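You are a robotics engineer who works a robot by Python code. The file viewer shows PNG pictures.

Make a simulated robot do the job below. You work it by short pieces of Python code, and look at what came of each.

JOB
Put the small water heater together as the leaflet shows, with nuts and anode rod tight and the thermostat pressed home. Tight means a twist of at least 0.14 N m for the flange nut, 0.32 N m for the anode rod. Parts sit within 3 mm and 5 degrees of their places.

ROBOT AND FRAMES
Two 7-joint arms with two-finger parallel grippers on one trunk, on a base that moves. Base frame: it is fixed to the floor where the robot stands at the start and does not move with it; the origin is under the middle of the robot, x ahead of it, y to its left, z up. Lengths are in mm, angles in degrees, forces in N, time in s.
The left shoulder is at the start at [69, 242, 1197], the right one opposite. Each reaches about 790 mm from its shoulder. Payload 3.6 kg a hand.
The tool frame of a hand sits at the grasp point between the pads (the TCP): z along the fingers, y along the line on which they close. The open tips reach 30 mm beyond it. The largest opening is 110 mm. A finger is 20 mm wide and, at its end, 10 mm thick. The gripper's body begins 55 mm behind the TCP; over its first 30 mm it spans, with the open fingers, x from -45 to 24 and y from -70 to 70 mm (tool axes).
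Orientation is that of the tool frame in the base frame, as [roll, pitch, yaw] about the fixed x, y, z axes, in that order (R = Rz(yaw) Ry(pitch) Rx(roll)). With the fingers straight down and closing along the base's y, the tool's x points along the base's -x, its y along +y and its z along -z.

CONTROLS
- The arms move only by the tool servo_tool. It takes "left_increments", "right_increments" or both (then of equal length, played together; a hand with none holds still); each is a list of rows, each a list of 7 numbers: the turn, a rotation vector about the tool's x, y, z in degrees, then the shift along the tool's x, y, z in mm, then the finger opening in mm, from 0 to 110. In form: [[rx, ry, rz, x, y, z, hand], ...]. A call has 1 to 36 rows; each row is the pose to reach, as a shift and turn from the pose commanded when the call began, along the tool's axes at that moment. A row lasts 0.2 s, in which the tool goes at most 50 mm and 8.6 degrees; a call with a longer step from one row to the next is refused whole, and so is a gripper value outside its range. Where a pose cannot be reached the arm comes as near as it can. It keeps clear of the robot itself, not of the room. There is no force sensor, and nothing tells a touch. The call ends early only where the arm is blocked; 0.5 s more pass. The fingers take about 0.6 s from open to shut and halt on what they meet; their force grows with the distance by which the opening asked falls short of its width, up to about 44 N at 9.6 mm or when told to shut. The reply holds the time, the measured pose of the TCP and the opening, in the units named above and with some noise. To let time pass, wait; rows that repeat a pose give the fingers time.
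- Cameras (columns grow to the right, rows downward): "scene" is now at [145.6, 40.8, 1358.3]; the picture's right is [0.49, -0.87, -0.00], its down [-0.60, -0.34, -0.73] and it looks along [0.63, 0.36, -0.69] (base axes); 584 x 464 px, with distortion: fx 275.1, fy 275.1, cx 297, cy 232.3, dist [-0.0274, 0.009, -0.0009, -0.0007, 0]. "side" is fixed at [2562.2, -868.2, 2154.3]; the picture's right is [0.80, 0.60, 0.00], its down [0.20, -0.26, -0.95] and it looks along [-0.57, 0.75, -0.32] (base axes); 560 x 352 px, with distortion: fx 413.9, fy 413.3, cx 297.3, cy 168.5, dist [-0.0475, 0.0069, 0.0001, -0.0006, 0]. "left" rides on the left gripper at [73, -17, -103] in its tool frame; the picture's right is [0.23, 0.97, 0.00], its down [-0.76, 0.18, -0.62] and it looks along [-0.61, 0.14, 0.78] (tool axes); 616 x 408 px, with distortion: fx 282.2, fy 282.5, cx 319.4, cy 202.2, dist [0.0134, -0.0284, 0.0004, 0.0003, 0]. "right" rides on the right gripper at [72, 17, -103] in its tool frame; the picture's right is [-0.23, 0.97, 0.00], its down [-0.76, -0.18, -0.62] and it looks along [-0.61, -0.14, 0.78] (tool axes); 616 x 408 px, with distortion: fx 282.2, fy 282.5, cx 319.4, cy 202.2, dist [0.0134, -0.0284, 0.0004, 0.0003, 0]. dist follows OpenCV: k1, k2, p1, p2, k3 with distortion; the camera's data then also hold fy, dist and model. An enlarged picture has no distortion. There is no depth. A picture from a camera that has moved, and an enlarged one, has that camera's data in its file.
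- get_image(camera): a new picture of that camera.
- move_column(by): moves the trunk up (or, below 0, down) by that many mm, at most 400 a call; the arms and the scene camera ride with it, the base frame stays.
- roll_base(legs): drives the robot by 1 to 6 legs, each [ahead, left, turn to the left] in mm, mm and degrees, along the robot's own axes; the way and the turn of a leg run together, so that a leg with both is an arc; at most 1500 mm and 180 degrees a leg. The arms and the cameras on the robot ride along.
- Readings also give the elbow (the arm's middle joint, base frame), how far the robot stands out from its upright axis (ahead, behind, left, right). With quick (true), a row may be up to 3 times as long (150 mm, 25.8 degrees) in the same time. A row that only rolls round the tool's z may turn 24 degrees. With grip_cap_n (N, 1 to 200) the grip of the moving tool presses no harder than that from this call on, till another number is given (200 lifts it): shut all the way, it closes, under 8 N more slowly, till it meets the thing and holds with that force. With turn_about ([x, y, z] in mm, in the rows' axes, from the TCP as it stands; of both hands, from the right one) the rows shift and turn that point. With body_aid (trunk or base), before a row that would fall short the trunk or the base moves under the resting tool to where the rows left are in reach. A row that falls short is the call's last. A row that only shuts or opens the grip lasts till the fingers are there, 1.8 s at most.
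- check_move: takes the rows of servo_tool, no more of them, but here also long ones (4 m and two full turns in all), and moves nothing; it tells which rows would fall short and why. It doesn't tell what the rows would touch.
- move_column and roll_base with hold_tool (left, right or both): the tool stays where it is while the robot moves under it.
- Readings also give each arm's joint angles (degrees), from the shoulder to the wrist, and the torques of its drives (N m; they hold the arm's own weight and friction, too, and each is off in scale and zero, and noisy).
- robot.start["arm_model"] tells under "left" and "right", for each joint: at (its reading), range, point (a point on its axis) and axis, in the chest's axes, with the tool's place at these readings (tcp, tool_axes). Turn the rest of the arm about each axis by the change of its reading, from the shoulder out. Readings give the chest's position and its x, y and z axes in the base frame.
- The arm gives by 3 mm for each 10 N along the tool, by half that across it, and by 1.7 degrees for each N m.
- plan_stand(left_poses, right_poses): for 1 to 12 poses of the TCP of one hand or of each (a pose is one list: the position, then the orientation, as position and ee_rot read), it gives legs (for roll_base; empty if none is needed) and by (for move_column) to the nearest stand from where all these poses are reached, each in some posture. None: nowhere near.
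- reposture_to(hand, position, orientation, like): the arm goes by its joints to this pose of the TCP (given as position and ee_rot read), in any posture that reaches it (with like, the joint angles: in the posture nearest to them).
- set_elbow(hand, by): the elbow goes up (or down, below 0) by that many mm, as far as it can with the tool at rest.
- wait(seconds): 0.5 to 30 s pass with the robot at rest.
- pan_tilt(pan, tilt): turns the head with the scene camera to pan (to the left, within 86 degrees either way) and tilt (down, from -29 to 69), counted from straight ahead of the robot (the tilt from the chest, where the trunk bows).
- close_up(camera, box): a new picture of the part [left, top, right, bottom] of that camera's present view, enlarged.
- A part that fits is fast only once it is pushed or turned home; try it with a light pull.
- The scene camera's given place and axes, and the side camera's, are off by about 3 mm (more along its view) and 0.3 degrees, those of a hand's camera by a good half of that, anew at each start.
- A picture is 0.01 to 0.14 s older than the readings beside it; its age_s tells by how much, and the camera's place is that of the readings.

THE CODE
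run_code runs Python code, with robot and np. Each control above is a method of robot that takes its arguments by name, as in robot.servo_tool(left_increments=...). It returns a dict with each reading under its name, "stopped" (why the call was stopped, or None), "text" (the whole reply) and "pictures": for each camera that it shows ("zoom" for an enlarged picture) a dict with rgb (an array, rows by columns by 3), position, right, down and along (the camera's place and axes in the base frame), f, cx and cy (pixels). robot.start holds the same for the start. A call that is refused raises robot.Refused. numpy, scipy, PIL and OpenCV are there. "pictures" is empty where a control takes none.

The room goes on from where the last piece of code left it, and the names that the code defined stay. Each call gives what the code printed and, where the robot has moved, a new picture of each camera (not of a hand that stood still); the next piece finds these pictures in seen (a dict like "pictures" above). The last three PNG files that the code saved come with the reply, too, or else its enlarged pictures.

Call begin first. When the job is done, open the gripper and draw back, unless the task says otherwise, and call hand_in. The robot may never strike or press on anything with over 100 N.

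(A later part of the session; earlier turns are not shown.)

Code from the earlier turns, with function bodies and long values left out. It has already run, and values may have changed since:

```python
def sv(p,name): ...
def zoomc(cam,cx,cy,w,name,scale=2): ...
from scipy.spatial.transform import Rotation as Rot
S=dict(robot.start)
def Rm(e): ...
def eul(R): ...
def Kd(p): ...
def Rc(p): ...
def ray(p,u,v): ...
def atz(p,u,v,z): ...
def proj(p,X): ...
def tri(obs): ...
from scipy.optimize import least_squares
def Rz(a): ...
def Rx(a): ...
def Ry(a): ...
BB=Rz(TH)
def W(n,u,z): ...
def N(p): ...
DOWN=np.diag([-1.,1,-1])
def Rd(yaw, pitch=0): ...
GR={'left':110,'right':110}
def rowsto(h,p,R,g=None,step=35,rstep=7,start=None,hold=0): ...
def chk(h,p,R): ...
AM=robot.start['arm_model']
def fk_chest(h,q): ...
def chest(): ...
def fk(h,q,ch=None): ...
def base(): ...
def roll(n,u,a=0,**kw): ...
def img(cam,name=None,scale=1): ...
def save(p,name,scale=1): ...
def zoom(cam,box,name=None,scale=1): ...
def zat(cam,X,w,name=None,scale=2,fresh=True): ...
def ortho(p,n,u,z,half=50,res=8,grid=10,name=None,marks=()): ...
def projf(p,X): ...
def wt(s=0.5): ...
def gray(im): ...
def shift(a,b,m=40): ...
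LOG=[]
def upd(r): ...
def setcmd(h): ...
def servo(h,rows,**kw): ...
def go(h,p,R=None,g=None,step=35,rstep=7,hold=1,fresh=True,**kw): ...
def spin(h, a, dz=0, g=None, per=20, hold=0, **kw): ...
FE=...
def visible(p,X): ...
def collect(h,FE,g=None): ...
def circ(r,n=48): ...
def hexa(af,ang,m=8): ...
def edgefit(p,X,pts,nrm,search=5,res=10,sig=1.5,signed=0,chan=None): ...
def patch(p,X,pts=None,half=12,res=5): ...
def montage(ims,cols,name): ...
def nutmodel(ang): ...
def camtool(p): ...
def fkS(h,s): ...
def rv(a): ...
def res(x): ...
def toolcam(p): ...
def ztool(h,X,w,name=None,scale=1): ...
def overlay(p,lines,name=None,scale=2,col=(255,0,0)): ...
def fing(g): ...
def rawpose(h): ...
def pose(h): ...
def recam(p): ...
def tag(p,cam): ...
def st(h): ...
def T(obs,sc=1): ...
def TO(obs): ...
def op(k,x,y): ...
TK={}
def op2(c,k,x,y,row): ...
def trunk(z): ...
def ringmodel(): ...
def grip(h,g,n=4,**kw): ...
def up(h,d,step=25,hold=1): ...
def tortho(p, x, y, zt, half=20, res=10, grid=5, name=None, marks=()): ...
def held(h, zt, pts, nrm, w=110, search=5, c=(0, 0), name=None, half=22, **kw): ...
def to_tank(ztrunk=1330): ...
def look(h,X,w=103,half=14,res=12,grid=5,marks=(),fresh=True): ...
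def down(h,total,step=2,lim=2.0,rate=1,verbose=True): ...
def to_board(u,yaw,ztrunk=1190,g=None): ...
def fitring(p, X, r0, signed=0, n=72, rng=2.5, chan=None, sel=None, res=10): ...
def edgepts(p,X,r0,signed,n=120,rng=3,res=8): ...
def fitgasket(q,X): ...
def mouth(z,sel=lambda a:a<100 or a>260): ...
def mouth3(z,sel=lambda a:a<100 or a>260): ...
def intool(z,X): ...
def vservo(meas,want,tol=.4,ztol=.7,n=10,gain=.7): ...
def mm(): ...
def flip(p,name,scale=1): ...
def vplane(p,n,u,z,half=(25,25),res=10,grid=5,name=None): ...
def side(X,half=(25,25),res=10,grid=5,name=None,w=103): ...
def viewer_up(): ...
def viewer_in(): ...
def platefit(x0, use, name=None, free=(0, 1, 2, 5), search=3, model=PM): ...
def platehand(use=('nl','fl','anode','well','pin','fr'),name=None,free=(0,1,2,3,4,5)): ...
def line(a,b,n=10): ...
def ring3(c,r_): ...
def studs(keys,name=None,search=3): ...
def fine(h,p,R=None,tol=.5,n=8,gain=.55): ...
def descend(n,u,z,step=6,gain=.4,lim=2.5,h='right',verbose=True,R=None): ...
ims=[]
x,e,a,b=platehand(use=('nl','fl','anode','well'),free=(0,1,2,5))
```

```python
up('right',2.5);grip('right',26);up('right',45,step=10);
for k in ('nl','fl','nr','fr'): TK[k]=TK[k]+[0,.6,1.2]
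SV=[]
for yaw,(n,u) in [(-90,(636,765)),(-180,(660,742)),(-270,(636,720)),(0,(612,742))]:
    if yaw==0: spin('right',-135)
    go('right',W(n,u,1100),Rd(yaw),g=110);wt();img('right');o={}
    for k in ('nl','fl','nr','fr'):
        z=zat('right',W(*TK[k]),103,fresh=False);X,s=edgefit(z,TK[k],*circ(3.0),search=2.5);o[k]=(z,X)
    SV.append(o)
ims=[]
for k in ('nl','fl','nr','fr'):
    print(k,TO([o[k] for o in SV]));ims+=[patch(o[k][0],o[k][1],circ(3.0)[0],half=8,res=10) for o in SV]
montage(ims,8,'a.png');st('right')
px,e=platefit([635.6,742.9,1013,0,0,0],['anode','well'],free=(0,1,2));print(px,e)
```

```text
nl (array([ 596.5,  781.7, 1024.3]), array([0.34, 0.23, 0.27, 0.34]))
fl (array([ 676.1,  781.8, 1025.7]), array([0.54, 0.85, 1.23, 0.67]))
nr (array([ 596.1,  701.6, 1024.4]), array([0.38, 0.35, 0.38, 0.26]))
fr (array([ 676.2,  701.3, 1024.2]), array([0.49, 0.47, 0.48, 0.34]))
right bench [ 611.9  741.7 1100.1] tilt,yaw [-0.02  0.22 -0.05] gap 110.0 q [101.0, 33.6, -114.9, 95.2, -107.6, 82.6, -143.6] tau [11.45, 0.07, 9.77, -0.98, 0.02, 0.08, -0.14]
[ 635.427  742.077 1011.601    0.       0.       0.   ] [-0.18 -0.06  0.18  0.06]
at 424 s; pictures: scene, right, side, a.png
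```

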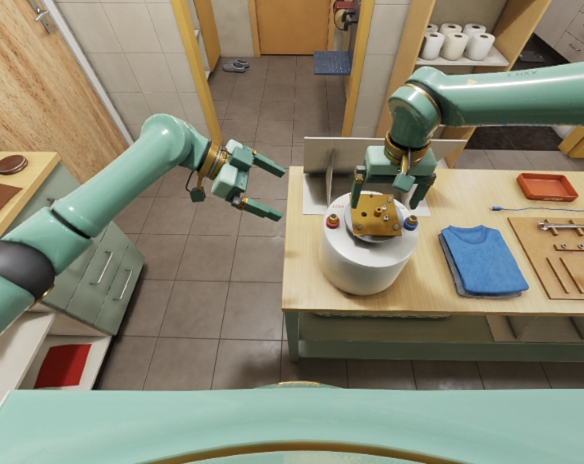

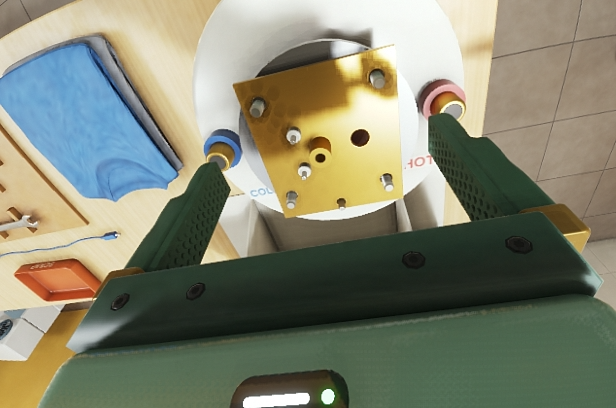

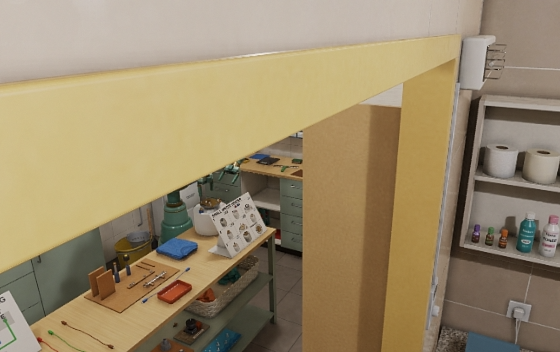

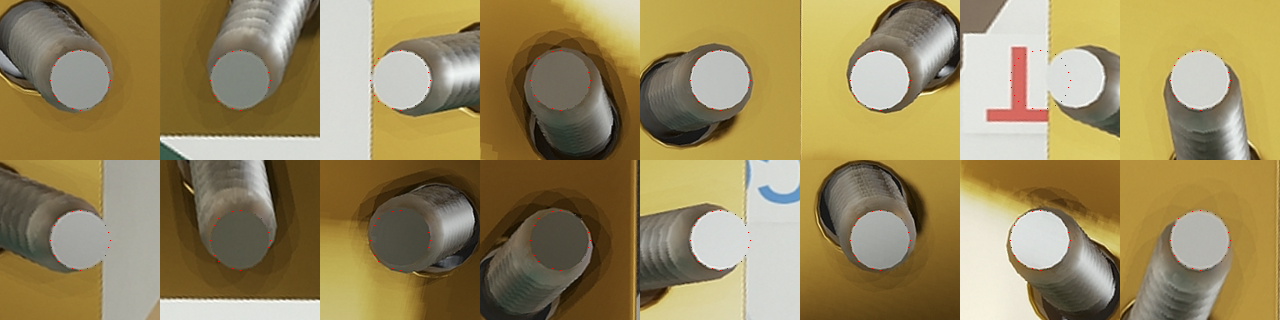

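```python
for k,(a,b) in {'fl':(40,40),'fr':(40,-40),'nl':(-40,40),'nr':(-40,-40)}.items(): TK[k]=np.array([636.3+a,741.8+b,1025.0])
def fitnut(z,X0,ang0=None,search=3,angs=None):
    best=None
    for a in (angs if angs is not None else ([ang0] if ang0 is not None else range(0,60,5))):
        X,s=edgefit(z,X0,*nutmodel(a),search=search)
        if best is None or s>best[2]: best=(X,a,s)
    return best
viewer_up()
to_board(210,-90,g=26)
go('right',W(681,-5,1010),Rd(-90));go('right',W(681,-5,880),Rd(-90),step=20);wt();st('right');st('left')
z=zat('right',W(*FE['nut2']),103);X,a,s=fitnut(z,FE['nut2'],angs=[-4,-2,0,2,4]);print(X,a,s)
ortho(z,681,-10,825,half=(16,26),res=14,grid=5,name='a.png',marks=[(X[0],X[1],4.4)]);
```

```text
base [156.2 207.8   0.8]
right bench [682.4  -4.8 879.8] tilt,yaw [  0.1   -0.08 -90.22] gap 26.2 q [94.7, 38.5, -106.8, 88.6, -116.9, 84.2, -62.5] tau [11.66, -0.05, 9.58, 0.56, 0.03, 0.1, -0.06]
left bench [ 609.2  353.3 1080.3] tilt,yaw [  0.75 -54.85 -91.23] gap 109.8 q [62.6, 50.5, -43.0, 110.2, 135.5, -85.2, -17.7] tau [12.55, 4.27, 7.33, 2.23, 0.62, 0.65, -0.03]
[681.849  -5.33  825.028] 2 5.801394784477118
at 441 s; pictures: scene, right, left, side, a.png
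```

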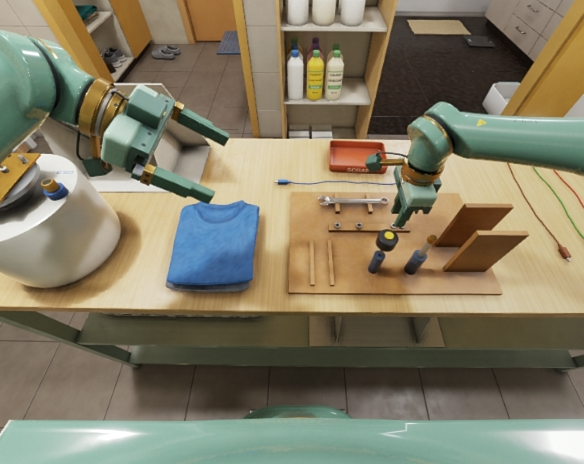

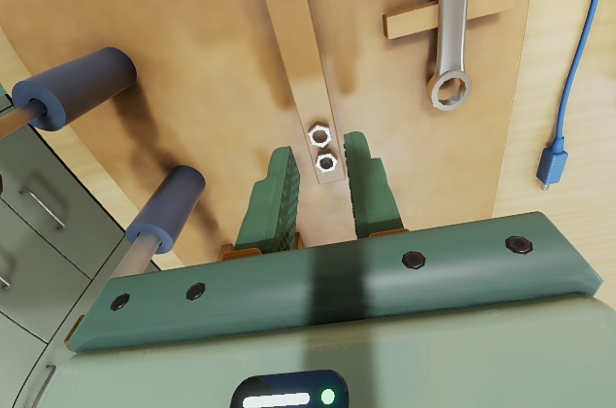

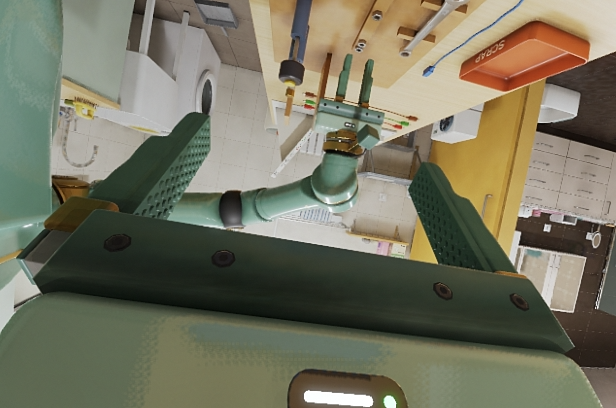

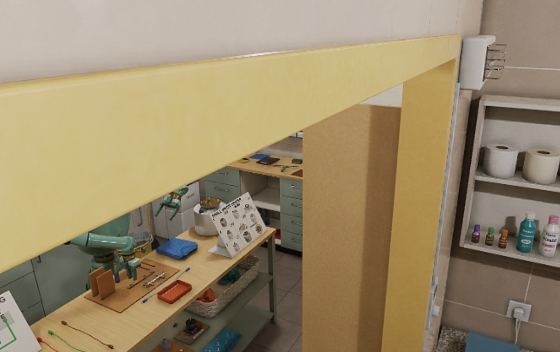

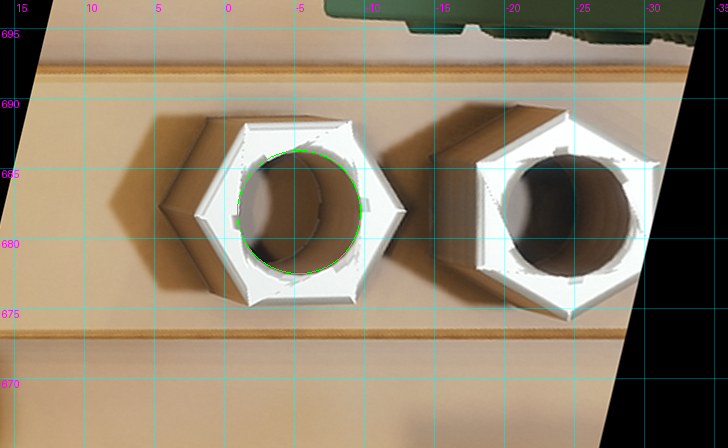

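```python
def picknut(X0,ang,yaw,zt=25.0):
    X0=np.array(X0,float)
    go('right',W(X0[0],X0[1],X0[2]+zt+12),Rd(yaw),step=10);fine('right',W(X0[0],X0[1],X0[2]+zt+12),Rd(yaw),tol=.8)
    def m():
        z=zat('right',W(*X0),103);X,a,s=fitnut(z,X0,ang,search=2.5);return intool(z,X)
    vservo(m,(0,0,zt+12),tol=.8,ztol=1.5,gain=.6)
    servo('right',[[0,0,0,0,0,5,GR['right']],[0,0,0,0,0,10,GR['right']],[0,0,0,0,0,11,GR['right']]])
    for i in range(12):
        wt();a=m();e=a-[0,0,zt];print('  p',a.round(2))
        if abs(e[0])<.3 and abs(e[1])<.8 and abs(e[2])<.5: break
        servo('right',[[0,0,0,-e[0]*.6,e[1]*.6,e[2]*.6,GR['right']]]*2)
    servo('right',[[0,0,0,0,0,0,0]]*5,grip_cap_n=20);wt();st('right')
    up('right',30,step=8);wt()
    return a[2]
zt=picknut([681.85,-5.33,825.05],1,-89)
print(held('right',zt,*nutmodel(90),w=103,search=2,name='a.png',half=14))
flip(zat('left',pose('right')[0]-[0,0,25],103),'b.png',1.5)
```

```text
vs [ 0.65 -0.43 37.21]
  p [ 0.94 -1.09 26.21]
  p [-0.15 -0.31 25.49]
right bench [682.4  -5.5 851.3] tilt,yaw [ -0.15  -0.13 -88.94] gap 12.0 q [91.4, 37.3, -107.2, 85.9, -117.4, 81.2, -63.4] tau [11.66, 0.67, 9.4, 0.6, 0.0, 0.08, -0.14]
(array([0.275, 0.075]), np.float64(4.557705151200112))
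at 449 s; pictures: scene, right, side, a.png, b.png
```

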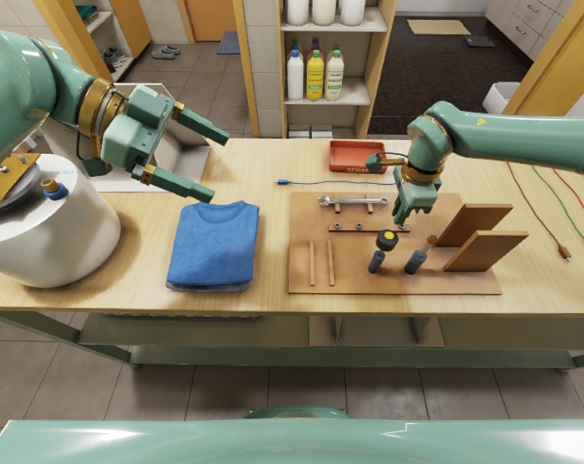

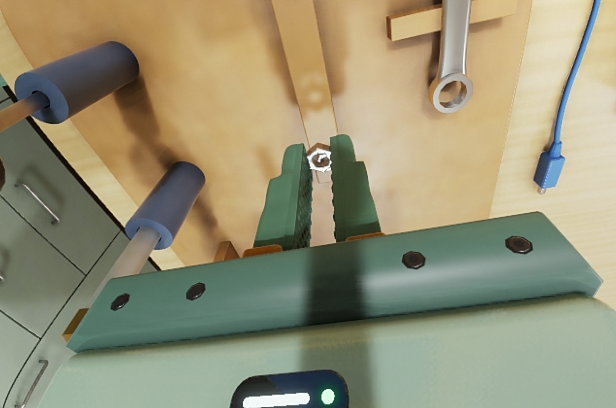

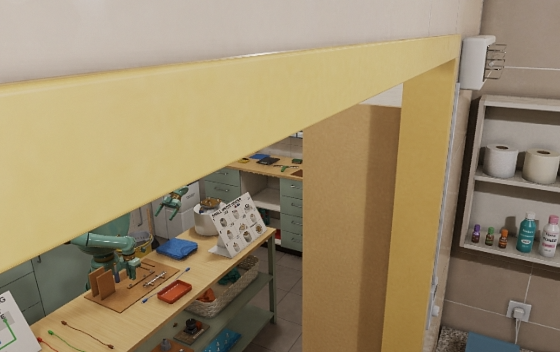

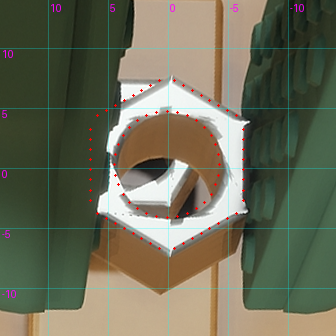

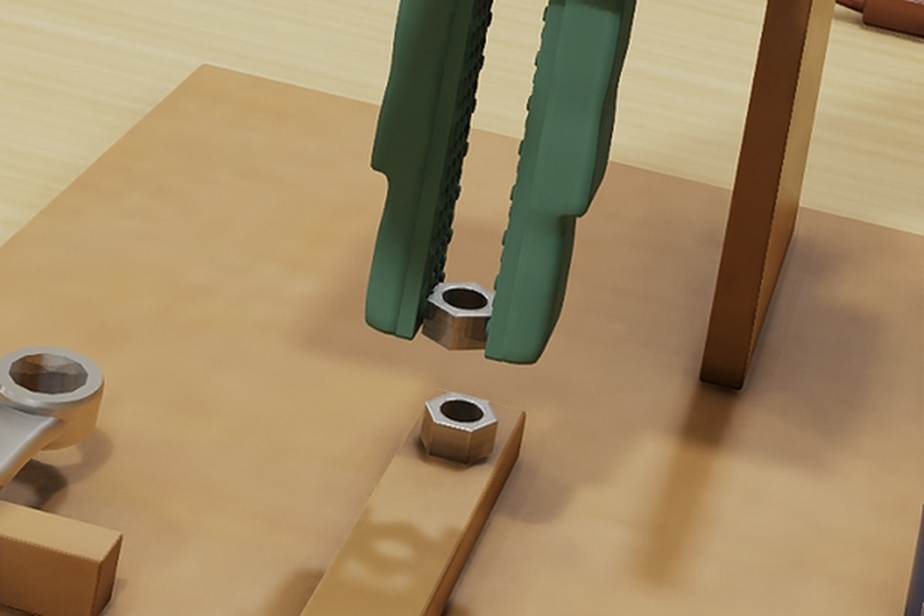

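```python
NH=np.array([.28,.08,zt])
to_tank(1340);viewer_in()
def studpos(k,r_=3.0,search=2.5):
    z=zat('right',W(*TK[k]),103);X,s=edgefit(z,TK[k],*circ(r_),search=search);return z,X
go('right',W(596.3,781.8,1110),Rd(-90));go('right',W(596.3,781.8,1078),Rd(-90),step=15);wt();st('right')
o=studs(['nl','fl','fr'],'a.png');print(o)
side((596.3,781.8,1035),half=(25,25),res=12,name='b.png');
```

```text
base [154.1 903.1  -0.2]
right bench [ 597.   781.7 1079.2] tilt,yaw [ -0.11   0.01 -89.87] gap 12.0 q [95.6, 29.5, -105.9, 100.1, -116.4, 89.8, -46.7] tau [11.34, 0.19, 10.25, -0.16, -0.01, 0.07, -0.09]
{'nl': array([ 596.575,  782.275, 1025.   ]), 'fl': array([ 676.55,  782.15, 1025.  ]), 'fr': array([ 676.375,  702.175, 1025.   ])}
at 463 s; pictures: scene, right, left, side, a.png, b.png
```

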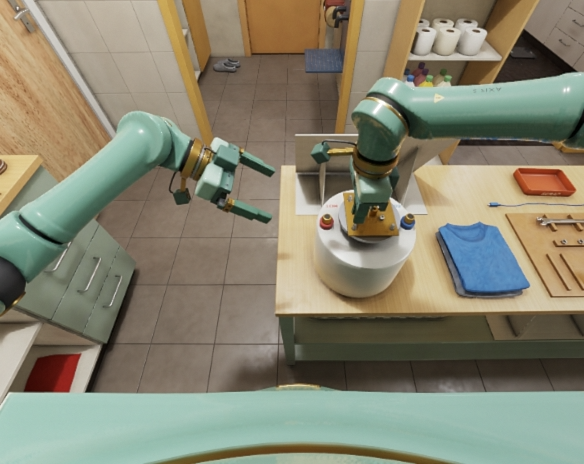

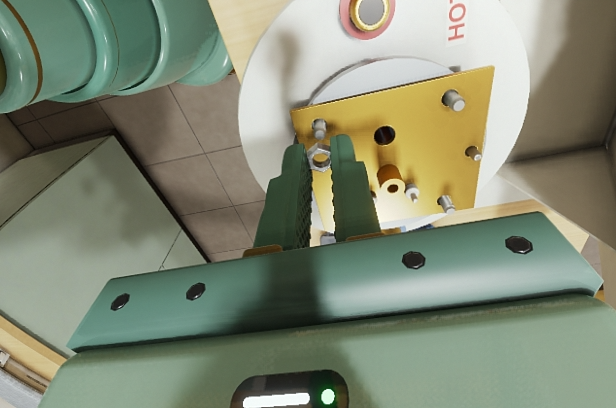

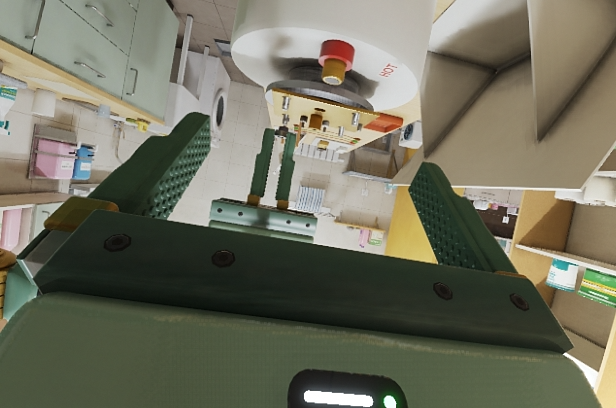

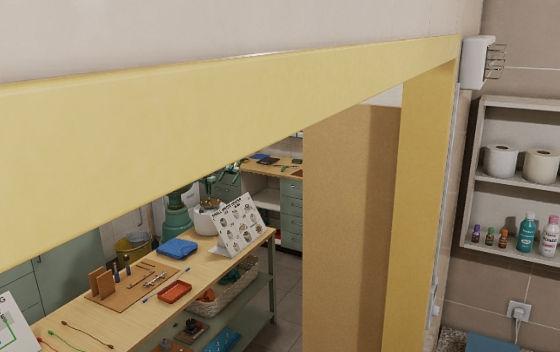

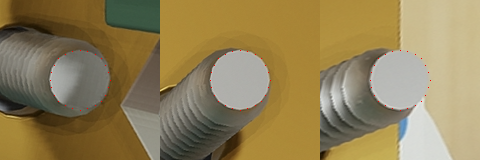

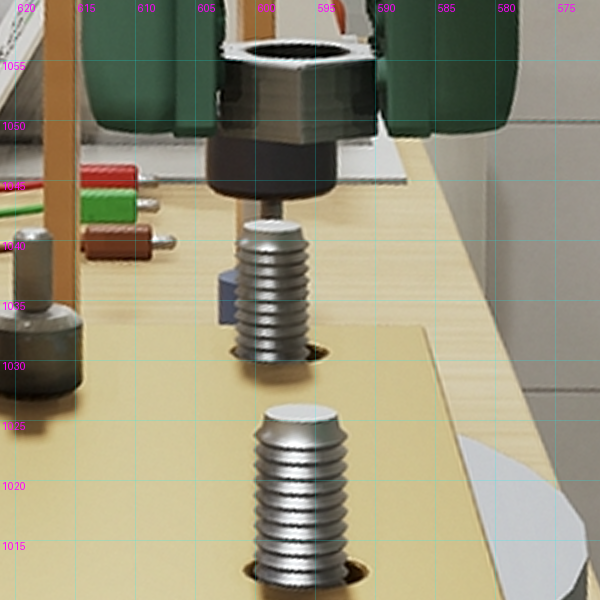

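```python
SM={k:(a,b,0,3.0) for k,(a,b) in {'fl':(40,40),'fr':(40,-40),'nl':(-40,40),'nr':(-40,-40)}.items()}
TX=np.array([636.5,742.2,1025.0,0,0,-.1])
def stud(k,x=None):
    x=TX if x is None else x
    return x[:3]+Rz(x[5])@np.array(SM[k][:3])
def tankfit(use,name=None):
    return platefit(TX,use,name,free=(0,1,2),search=2,model=SM)
def ms(k,use):
    def f():
        x,e=tankfit(use)
        if abs(e).max()>.3: print('   bad fit',e)
        t,R=pose('right');a=R.T@(W(*stud(k,x))-t);return np.array([-a[0],a[1],a[2]])
    return f
go('right',W(596.5,782.1,1060),Rd(-90),step=6)
ok=vservo(ms('nl',['fl','fr']),(0,.08,32.5),tol=.35,ztol=.8,gain=.55)
st('right')
a=side((596.3,781.8,1026),half=(16,20),res=12)
down('right',3.5,step=1.75,lim=9)
b=side((596.3,781.8,1026),half=(16,20),res=12);montage([a,b],2,'a.png')
wt();print(ms('nl',['fl','fr'])());st('right')
```

```text
vs [ 3.19  1.83 40.34]
   bad fit [ 0.86 -0.   -0.86  0.  ]
  vs [ 1.5   2.42 31.4 ]
   bad fit [ 0.6 -0.  -0.6  0. ]
  vs [-1.45 -0.56 26.94]
  vs [-0.42 -1.31 38.69]
   bad fit [-0.86  0.    0.86 -0.  ]
  vs [-2.14 -2.74 31.04]
   bad fit [-0.58  0.    0.58 -0.  ]
  vs [ 1.15  1.27 32.27]
   bad fit [-1.4  0.   1.4 -0. ]
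  vs [ 1.11 -0.01 31.61]
   bad fit [-1.14  0.    1.14 -0.  ]
  vs [-1.5  -1.31 29.49]
   bad fit [-1.08  0.    1.08 -0.  ]
  vs [ 1.93  0.98 34.15]
   bad fit [-0.39  0.    0.39 -0.  ]
  vs [-2.03 -0.5  29.1 ]
right bench [ 596.5  782.9 1059.2] tilt,yaw [ -0.17  -0.04 -89.97] gap 12.0 q [93.4, 29.0, -106.7, 99.4, -117.7, 87.9, -45.5] tau [11.21, -0.36, 9.96, 0.13, 0.1, 0.02, -0.17]
 cmd 1057.5 [ 596.6  783.1 1057.8] lag 0.3 12.0 [11.26, -0.21, 9.74, -0.05]
 cmd 1055.7 [ 597.5  782.9 1055.9] lag 0.2 12.0 [11.57, 0.02, 9.49, 0.73]
   bad fit [-0.48  0.    0.48 -0.  ]
[ 1.435  1.134 31.412]
right bench [ 597.   783.2 1055.9] tilt,yaw [ -0.04  -0.01 -89.98] gap 12.0 q [93.0, 28.9, -106.8, 99.2, -118.0, 87.5, -45.3] tau [11.27, 0.25, 9.81, 0.39, -0.03, 0.02, -0.09]
at 477 s; pictures: scene, right, side, a.png
```

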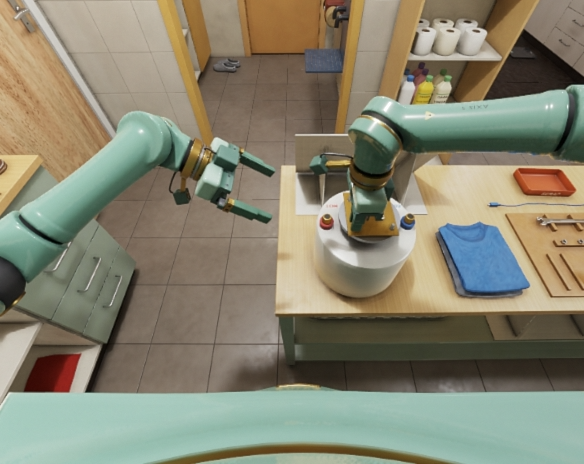

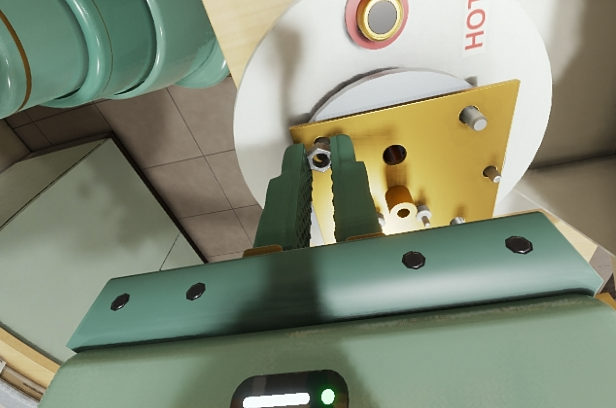

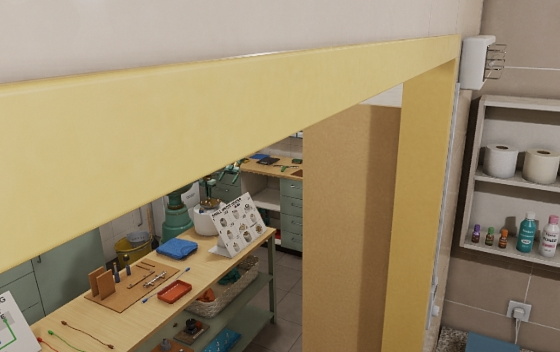

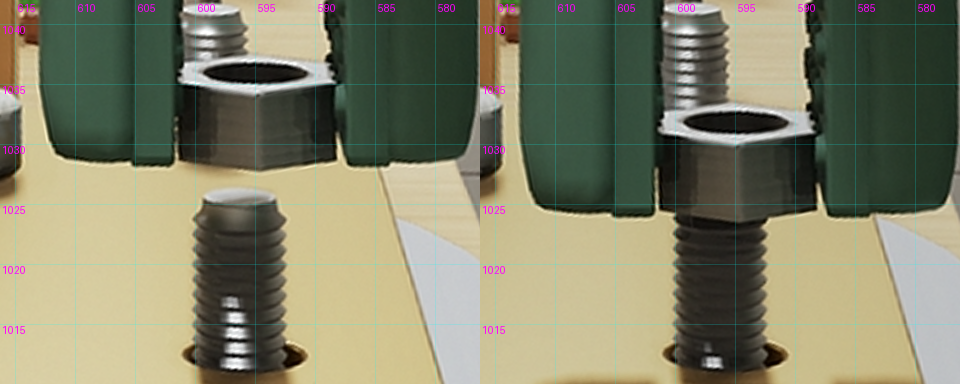

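```python
up('right',22,step=8);wt();st('right')
x,e=tankfit(['nl','fl','fr'],'a.png');print(x,e)
print(held('right',24.7,*nutmodel(90),w=103,search=2,name='b.png',half=12))
side((596.3,781.8,1035),half=(25,20),res=10,name='c.png');
```

```text
right bench [ 597.1  782.5 1077.9] tilt,yaw [ -0.09   0.03 -90.05] gap 12.0 q [95.5, 29.5, -106.0, 100.3, -116.5, 89.6, -46.2] tau [11.13, -0.08, 10.07, 0.08, 0.02, 0.01, -0.13]
[ 637.93   742.133 1025.22     0.       0.      -0.1  ] [-0.07 -0.15 -0.13  0.08  0.2   0.07]
(array([-0.325, -0.35 ]), np.float64(3.9403262666014207))
at 479 s; pictures: scene, right, side, a.png, b.png, c.png
```

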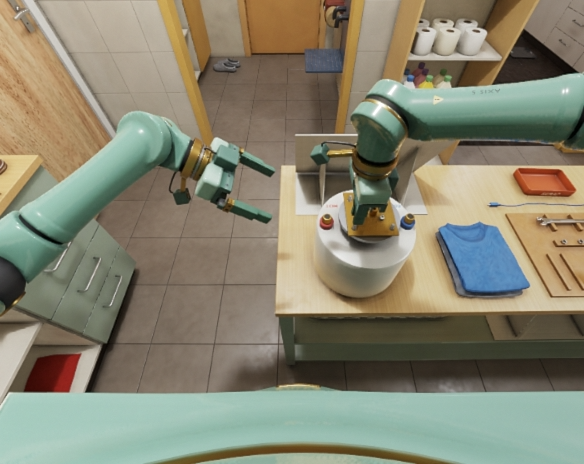

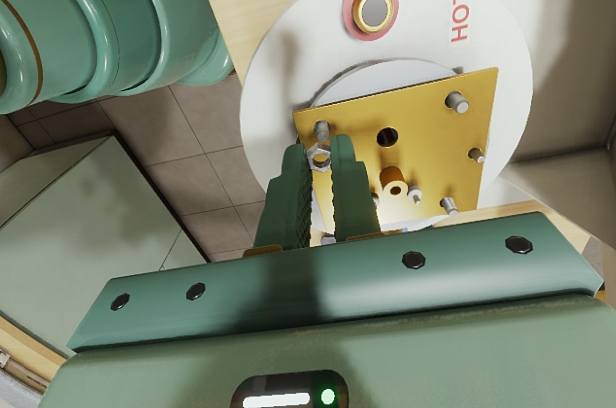

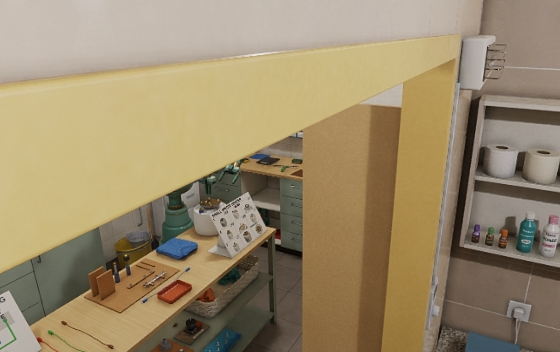

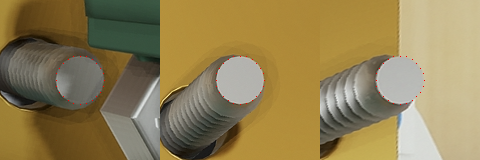

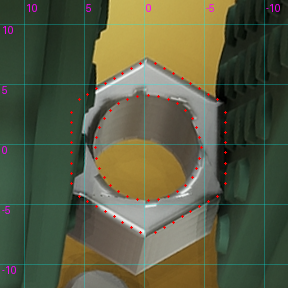

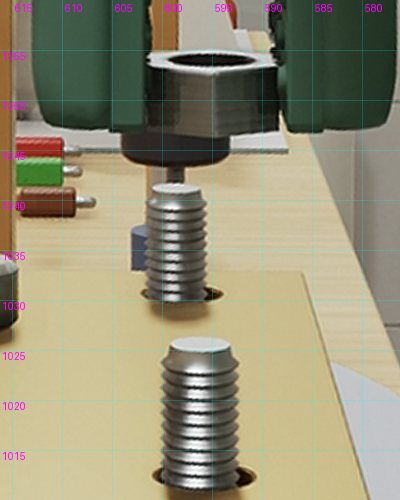

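```python
TX=x.copy()
def setnut(k,yaw,off=(-.25,0),ztop=24.7,name='a.png'):
    s=stud(k);R=Rd(yaw);t=W(*s)-R@np.array([-off[0],off[1],0])+[0,0,ztop+6.5+2.0]
    go('right',t+[0,0,3],R,step=6);e=fine('right',t,R,tol=.45,n=14);print('hover err',e)
    a=side(s+[0,0,1],half=(16,20),res=12)
    if np.linalg.norm(e[:2])>.6: return False
    b=N(t);descend(b[0],b[1],b[2]-5,step=1.7,gain=.3,lim=9)
    c=side(s+[0,0,1],half=(16,20),res=12);montage([a,c],2,name);return True
setnut('nl',-90);st('right')
```

```text
hover err [ 0.3  -0.11  0.15]
 cmd 1056.9 [ 598.7  781.8 1057.3] lag 0.4 12.0 [11.07, 0.4, 9.9, 0.75, -0.02, 0.01, -0.07]
 cmd 1055.2 [ 599.   781.2 1055.3] lag 0.1 12.0 [11.3, 0.12, 9.73, 0.47, -0.06, -0.02, -0.1]
 cmd 1053.5 [ 598.2  781.5 1053.9] lag 0.4 12.0 [11.4, -0.14, 9.9, 0.15, -0.04, -0.05, -0.11]
 cmd 1053.4 [ 598.1  782.4 1053.2] lag -0.2 12.0 [11.46, 0.21, 9.93, 0.59, -0.04, -0.09, -0.09]
right bench [ 598.1  782.4 1053.2] tilt,yaw [ -0.14  -0.04 -90.26] gap 12.0 q [92.7, 28.8, -106.9, 98.7, -118.0, 87.3, -45.3] tau [11.46, 0.21, 9.93, 0.59, -0.04, -0.09, -0.09]
at 483 s; pictures: scene, right, side, a.png
```

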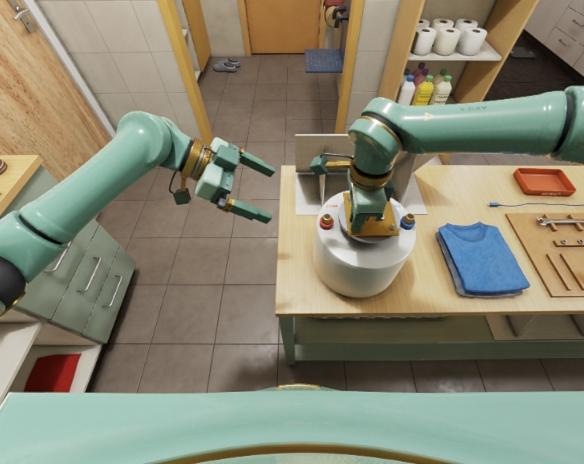

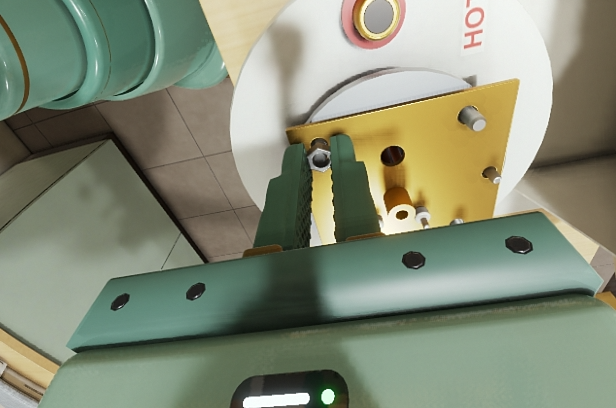

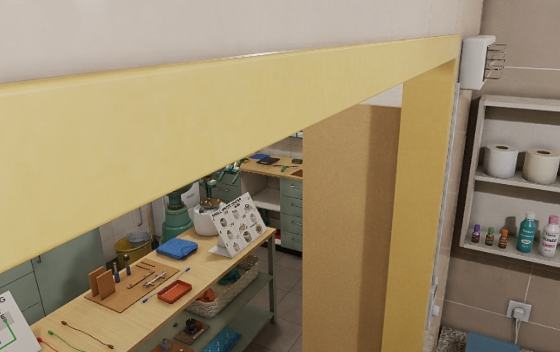

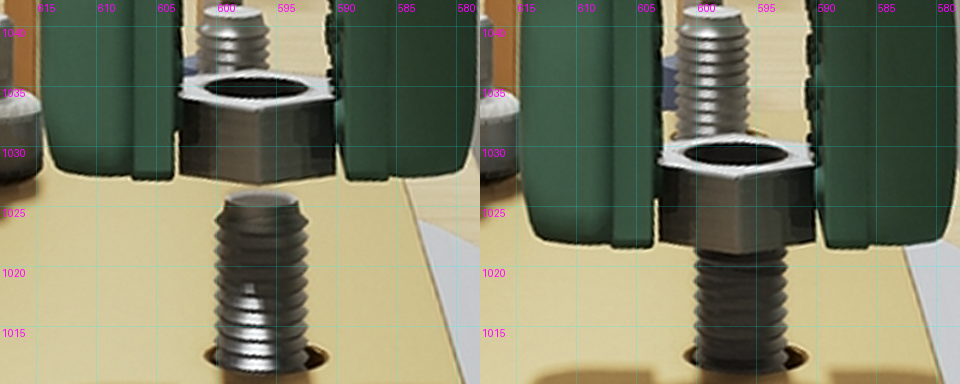

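```python
s=stud('nl')
descend(s[0],s[1]-.25,1047,step=1.5,gain=.2,lim=1.4)
wt();st('right')
side(s+[0,0,-3],half=(16,20),res=12,name='a.png');
```

```text
cmd 1051.7 [ 597.8  782.5 1052. ] lag 0.2 12.0 [11.39, -0.21, 9.73, 0.24, 0.01, 0.01, -0.14]
 cmd 1050.2 [ 597.6  782.5 1050.5] lag 0.3 12.0 [11.69, -0.11, 10.13, 0.11, 0.12, 0.08, -0.15]
 cmd 1048.7 [ 598.7  781.9 1049.2] lag 0.5 12.0 [11.25, 0.16, 10.62, 0.71, -0.22, -0.16, -0.11]
 cmd 1047.2 [ 597.6  782.2 1047.3] lag 0.0 12.1 [11.16, -0.27, 10.23, 0.31, 0.15, 0.03, -0.14]
 cmd 1047.0 [ 597.6  782.2 1047.3] lag 0.3 12.0 [11.65, -0.41, 10.34, 0.99, 0.17, -0.03, -0.12]
right bench [ 597.6  782.2 1047.3] tilt,yaw [ -0.05  -0.11 -90.21] gap 12.0 q [92.1, 28.7, -107.2, 98.6, -118.5, 86.7, -44.9] tau [11.24, -0.14, 10.18, 0.88, 0.16, 0.01, -0.12]
at 486 s; pictures: scene, right, side, a.png
```

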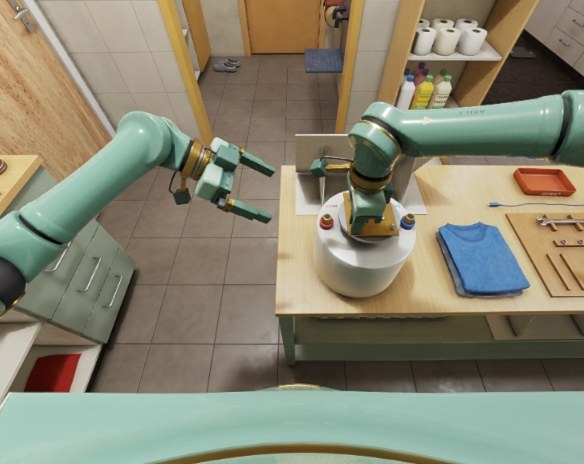

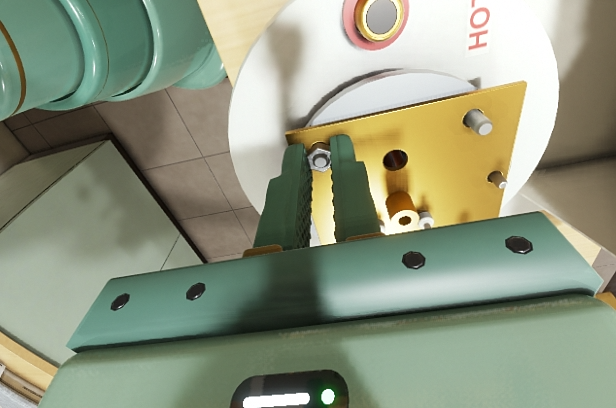

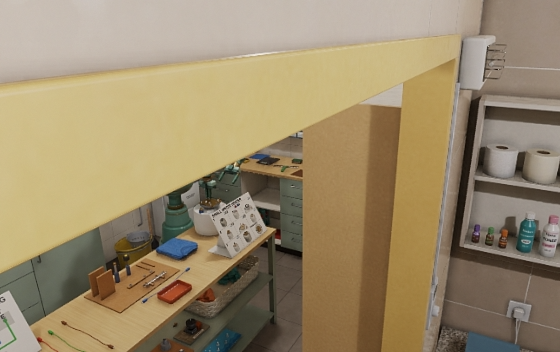

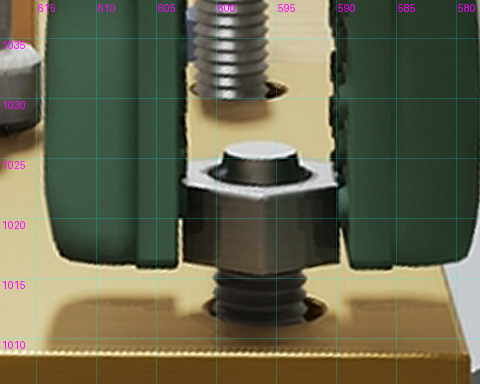

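```python
descend(s[0],s[1],1041,step=1.0,gain=.2,lim=1.6)
wt();st('right')
side(s+[0,0,-3],half=(16,20),res=12,name='a.png');
```

```text
cmd 1046.3 [ 598.1  782.1 1047.5] lag 1.2 12.0 [10.07, -0.63, 9.07, -0.34, -0.18, -0.21, -0.14]
 cmd 1045.3 [ 597.9  781.8 1047.5] lag 2.2 12.0 [10.83, 0.02, 8.8, 0.22, -0.11, -0.18, -0.12]
right bench [ 597.9  781.8 1047.5] tilt,yaw [ -0.06  -0.11 -90.23] gap 12.0 q [92.1, 28.7, -107.2, 98.4, -118.4, 86.7, -45.1] tau [10.75, 0.26, 8.89, 0.42, -0.16, -0.19, -0.14]
at 487 s; pictures: scene, side, a.png
```

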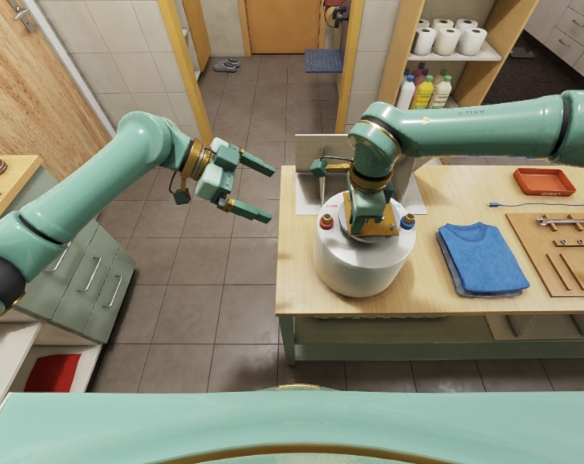

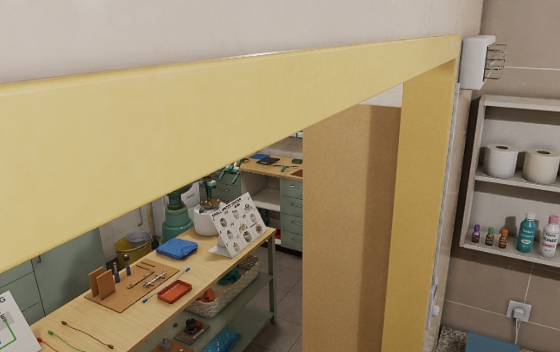

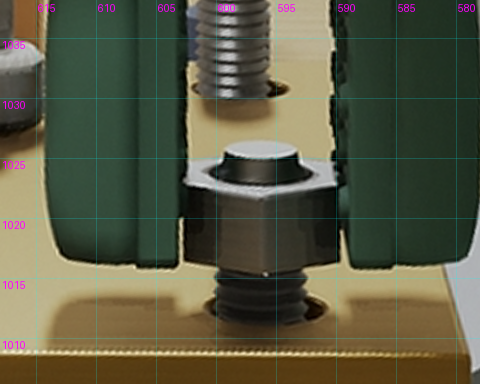

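```python
def t7(n=4):
    v=[S['right_joint torques'][6]]
    for i in range(n-1): wt(); v.append(S['right_joint torques'][6])
    return np.mean(v)
def turn(total,step=30,pitch=1.25,stop=.12,base_=-.12,n=2,verbose=True):
    c=0
    while c<total-1e-6:
        d=min(step,total-c);c+=d
        spin('right',d,dz=pitch*d/360,per=15,hold=1);t=t7(n)
        if verbose: print(' %4d'%c,N(pose('right')[0]).round(1),'q7',S['right_joint angles'][6],'gap',S['right_finger_gap'],'t7 %.3f'%t,S['right_joint torques'][:6])
        if abs(t-base_)>stop or S['stopped']: return c,t
    return c,None
print(turn(180))
side(s+[0,0,-3],half=(16,20),res=12,name='a.png');
```

```text
30 [ 597.9  781.9 1047.6] q7 -16.9 gap 12.0 t7 -0.075 [10.63, -0.31, 8.77, 0.58, -0.06, -0.17]
   60 [ 596.8  781.4 1048.9] q7 11.4 gap 12.0 t7 -0.050 [10.44, -0.22, 8.29, 0.81, -0.14, -0.31]
   90 [ 597.1  781.2 1048.6] q7 39.4 gap 12.0 t7 -0.105 [10.19, -0.26, 8.41, 1.13, -0.17, -0.25]
  120 [ 596.4  781.6 1048.1] q7 67.2 gap 12.0 t7 -0.110 [9.78, -0.21, 7.79, 1.12, -0.08, -0.17]
  150 [ 597.   782.1 1048.5] q7 94.3 gap 12.0 t7 -0.065 [9.66, -0.14, 8.31, 1.94, -0.04, -0.19]
  180 [ 597.2  782.  1048.4] q7 121.0 gap 12.0 t7 -0.095 [9.52, -0.11, 7.81, 2.38, -0.04, -0.12]
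(180, None)
at 495 s; pictures: scene, right, side, a.png
```

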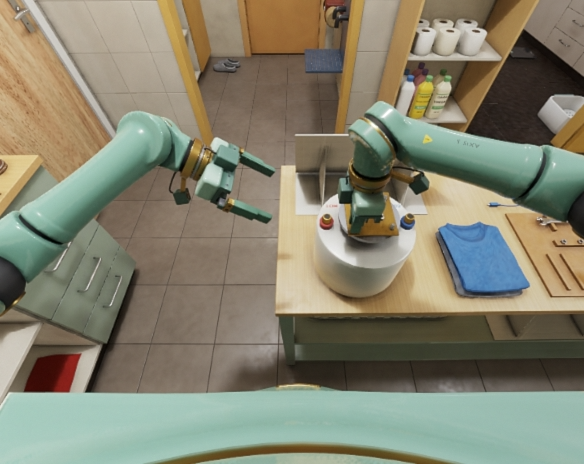

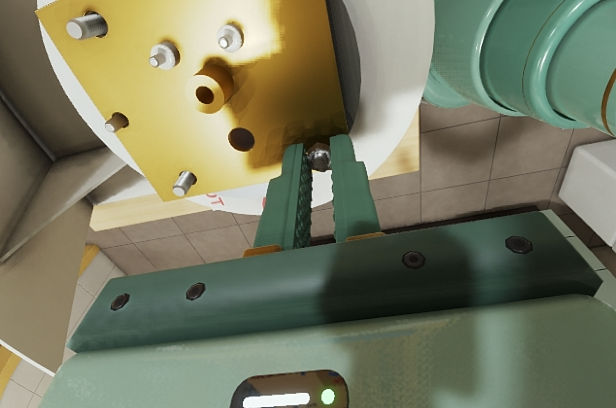

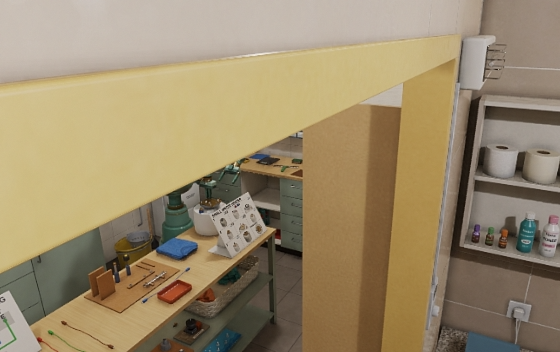

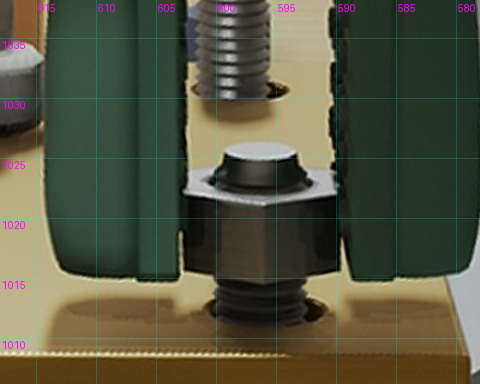

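```python
def dataset(h):
    D=[];last=None
    for s_ in LOG:
        key=tuple(s_[h+'_position'])
        if last is not None and np.linalg.norm(np.array(key)-last)<.35: continue
        last=np.array(key);D.append(s_)
    return D
def fkv(h,Q,x):
    m=AM[h];n=len(Q);R=np.tile(np.eye(3),(n,1,1));t=np.zeros((n,3))
    for i in range(7):
        a=np.array(m['axis'][i]);a=rv(x[7*i:7*i+3])@a;a/=np.linalg.norm(a);c=np.array(m['point'][i])+x[7*i+3:7*i+6]
        ang=np.radians((Q[:,i]-m['at'][i])*(1+x[7*i+6]))
        Ri=Rot.from_rotvec(a[None]*ang[:,None]).as_matrix()
        t=np.einsum('nij,nj->ni',R,c-Ri@c)+t;R=R@Ri
    U,_,Vt=np.linalg.svd(np.array(m['tool_axes']).T)
    return R@(np.array(m['tcp'])+x[49:52])+t,R@(U@Vt@rv(x[52:55]))
def calfk(h):
    D=dataset(h);Q=np.array([d[h+'_joint angles'] for d in D]);c=np.array([d['chest position'] for d in D]);C=np.array([np.array(d['chest axes']).T for d in D])
    Pm=np.array([d[h+'_position'] for d in D]);Rr=Rot.from_euler('xyz',[d[h+'_ee_rot'] for d in D],degrees=True).as_matrix()
    pr=np.r_[np.tile([.2,.2,.2,2,2,2,.002],7),3,3,3,.2,.2,.2]
    def f(x,full=False):
        p,R=fkv(h,Q,x);p=np.einsum('nij,nj->ni',C,p)+c;R=C@R
        e=Pm-p;E=Rr@R.transpose(0,2,1);a=np.degrees(np.stack([E[:,2,1]-E[:,1,2],E[:,0,2]-E[:,2,0],E[:,1,0]-E[:,0,1]],1)/2)
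        if full: return e,a
        return np.r_[e.ravel()/.7,a.ravel()/.08,x/pr]
    s_=least_squares(f,np.zeros(55));e0,a0=f(np.zeros(55),True);e,a=f(s_.x,True)
    print(len(D),'before',e0.mean(0),e0.std(0),a0.std(0),'after',e.std(0),a.std(0));return s_.x,e0,e,Q
xr,e0,e1,Q=calfk('right');print(xr[:49].reshape(7,7),xr[49:])
print(np.c_[Q[-22:,6],e0[-22:],e1[-22:]].round(1))
```

```text
287 before [ 0.334  0.015 -0.619] [0.827 0.855 0.901] [0.075 0.076 0.078] after [0.754 0.812 0.872] [0.072 0.073 0.077]
[[-0.021  0.    -0.037 -1.581  0.    -0.902 -0.   ]
 [ 0.024  0.019  0.018 -0.098  1.188 -0.073 -0.   ]
 [ 0.009  0.052  0.001 -1.017 -0.433  1.235  0.002]
 [ 0.02  -0.04   0.019  0.401  0.485  0.236  0.   ]
 [ 0.004 -0.002 -0.189 -2.377  0.357 -1.3   -0.001]
 [ 0.089 -0.005 -0.091  0.412 -0.94  -1.349 -0.   ]
 [ 0.03  -0.025  0.004  1.21   0.809  0.168  0.   ]] [ 1.556  0.882 -0.108 -0.031 -0.016 -0.   ]
[[-46.3  -0.4   0.1   1.   -0.8   0.2   1.5]
 [-45.4  -0.6  -0.8   0.7  -0.9  -0.7   1.2]
 [-45.5  -0.7  -1.2   0.3  -1.1  -1.2   0.8]
 [-45.3  -0.2  -1.9  -0.8  -0.5  -1.8  -0.3]
 [-45.5   0.1  -0.7  -0.2  -0.2  -0.6   0.3]
 [-45.5   0.3  -0.3  -0.2  -0.1  -0.3   0.3]
 [-45.3  -0.9  -1.2   0.6  -1.2  -1.2   1.1]
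 [-45.4  -1.2  -0.7  -0.8  -1.5  -0.7  -0.3]
 [-46.2  -0.1  -0.3   0.8  -0.5  -0.3   1.4]
 [-45.1  -0.5   0.2  -0.7  -0.8   0.2  -0.2]
 [-45.5  -0.8   0.5  -0.4  -1.1   0.5   0.2]
 [-45.4  -1.9  -0.5  -0.2  -2.2  -0.4   0.3]
 [-45.4  -2.3   1.   -0.3  -2.7   1.1   0.2]
 [-45.2  -0.9  -0.    0.2  -1.2   0.    0.7]
 [-45.3   0.1   0.1  -1.1  -0.2   0.1  -0.6]
 [-45.1  -0.9  -1.3  -0.3  -1.2  -1.3   0.3]
 [-45.1   0.5  -0.8  -0.6   0.2  -0.8  -0.1]
 [-45.1  -1.    0.1  -0.9  -1.3   0.2  -0.4]
 [-44.9  -0.4  -0.6  -0.1  -0.7  -0.5   0.5]
 [ 11.4  -0.    0.5  -2.   -0.2   0.2  -1.6]
 [ 67.2   0.6   0.9  -1.    0.2   0.2  -0.9]
 [120.9   0.9   0.7  -1.    0.   -0.2  -1.1]]
at 495 s; pictures: none, as the robot has not moved
```

```python
def yawnow():
    R=BB.T@pose('right')[1]@DOWN; y=np.degrees(np.arctan2(R[1,0],R[0,0])); q=S['right_joint angles'][6]
    return y+360*np.round((-q-140-y)/360)
def spinto(yaw,g=None):
    a=yawnow()-yaw
    if abs(a)>1: spin('right',a,g=g,per=22,hold=1)
def release(g=22,lift=9,unload=0):
    if unload: up('right',unload)
    servo('right',[[0,0,0,0,0,0,g]]*3)
    up('right',lift,step=5)
PLATE=-12.8   # plate top relative to stud top
def seestud(k):
    s_=stud(k);z=zat('right',W(*s_),103);X,sc=edgefit(z,s_,*circ(3.0),search=2.5);return z,X,sc
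def regrip(k,yaw,tip,cap=20,g=22,verbose=False):
    # tip: height of the fingertips over the plate
    global TX
    s_=stud(k);zt=s_[2]+PLATE+tip+30;R=Rd(yaw)
    spinto(yaw,g)
    fine('right',W(s_[0],s_[1],zt+8),R,tol=1.0)
    wt();z,X,sc=seestud(k);d=X-s_
    if np.linalg.norm(d)>2.4 or sc<1.5: raise Exception('stud not where expected %s %s'%(d,sc))
    TX[:2]+=d[:2]*.7;s_=stud(k)
    b=N(pose('right')[0]);servo('right',[[0,0,0,0,0,(b[2]-zt)/2,g],[0,0,0,0,0,b[2]-zt,g],[0,0,0,0,0,b[2]-zt,g]])
    for i in range(12):
        wt();z,X,sc=seestud(k);a=intool(z,X);e=a-[0,0,zt-s_[2]]
        if np.linalg.norm(e[:2])<.55 and abs(e[2])<.6: break
        if np.linalg.norm(e)>5: raise Exception('lost %s'%e)
        servo('right',[[0,0,0,-e[0]*.55,e[1]*.55,e[2]*.55,g]]*2)
    servo('right',[[0,0,0,0,0,0,0]]*4,grip_cap_n=cap);t=t7(3)
    print('regrip',k,'yaw %.1f'%yawnow(),'tries',i,'err',e.round(2),'d',d[:2].round(1),'gap',S['right_finger_gap'],'t7 %.3f'%t)
    return t
y=yawnow();print(y)
release(unload=2.2)
regrip('nl',y+300,3.6)
a=side(stud('nl')+[0,0,-5],half=(12,20),res=12)
print(turn(300,step=60))
b=side(stud('nl')+[0,0,-5],half=(12,20),res=12);montage([a,b],2,'a.png')
```

```text
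-269.99241343238754
regrip nl yaw 29.8 tries 7 err [-0.33 -0.39 -0.41] d [-0.6 -1.1] gap 12.5 t7 -0.100
   60 [ 596.3  782.6 1045.7] q7 -102.4 gap 12.5 t7 -0.160 [12.62, -0.07, 11.4, -0.31, 0.19, 0.21]
  120 [ 596.3  782.7 1045.2] q7 -44.7 gap 12.5 t7 -0.100 [12.44, 1.2, 10.26, 0.42, 0.06, 0.53]
  180 [ 596.3  782.2 1045. ] q7 12.4 gap 12.5 t7 -0.115 [12.65, -0.14, 11.32, 1.48, 0.22, 0.2]
  240 [ 596.5  782.4 1044.9] q7 68.5 gap 12.5 t7 -0.050 [12.09, 0.26, 11.56, 3.18, 0.51, 0.48]
  300 [ 596.3  782.5 1045.1] q7 122.2 gap 12.5 t7 -0.170 [12.45, 0.08, 11.44, 3.31, 0.11, 0.22]
(300, None)
at 524 s; pictures: scene, side, a.png
```

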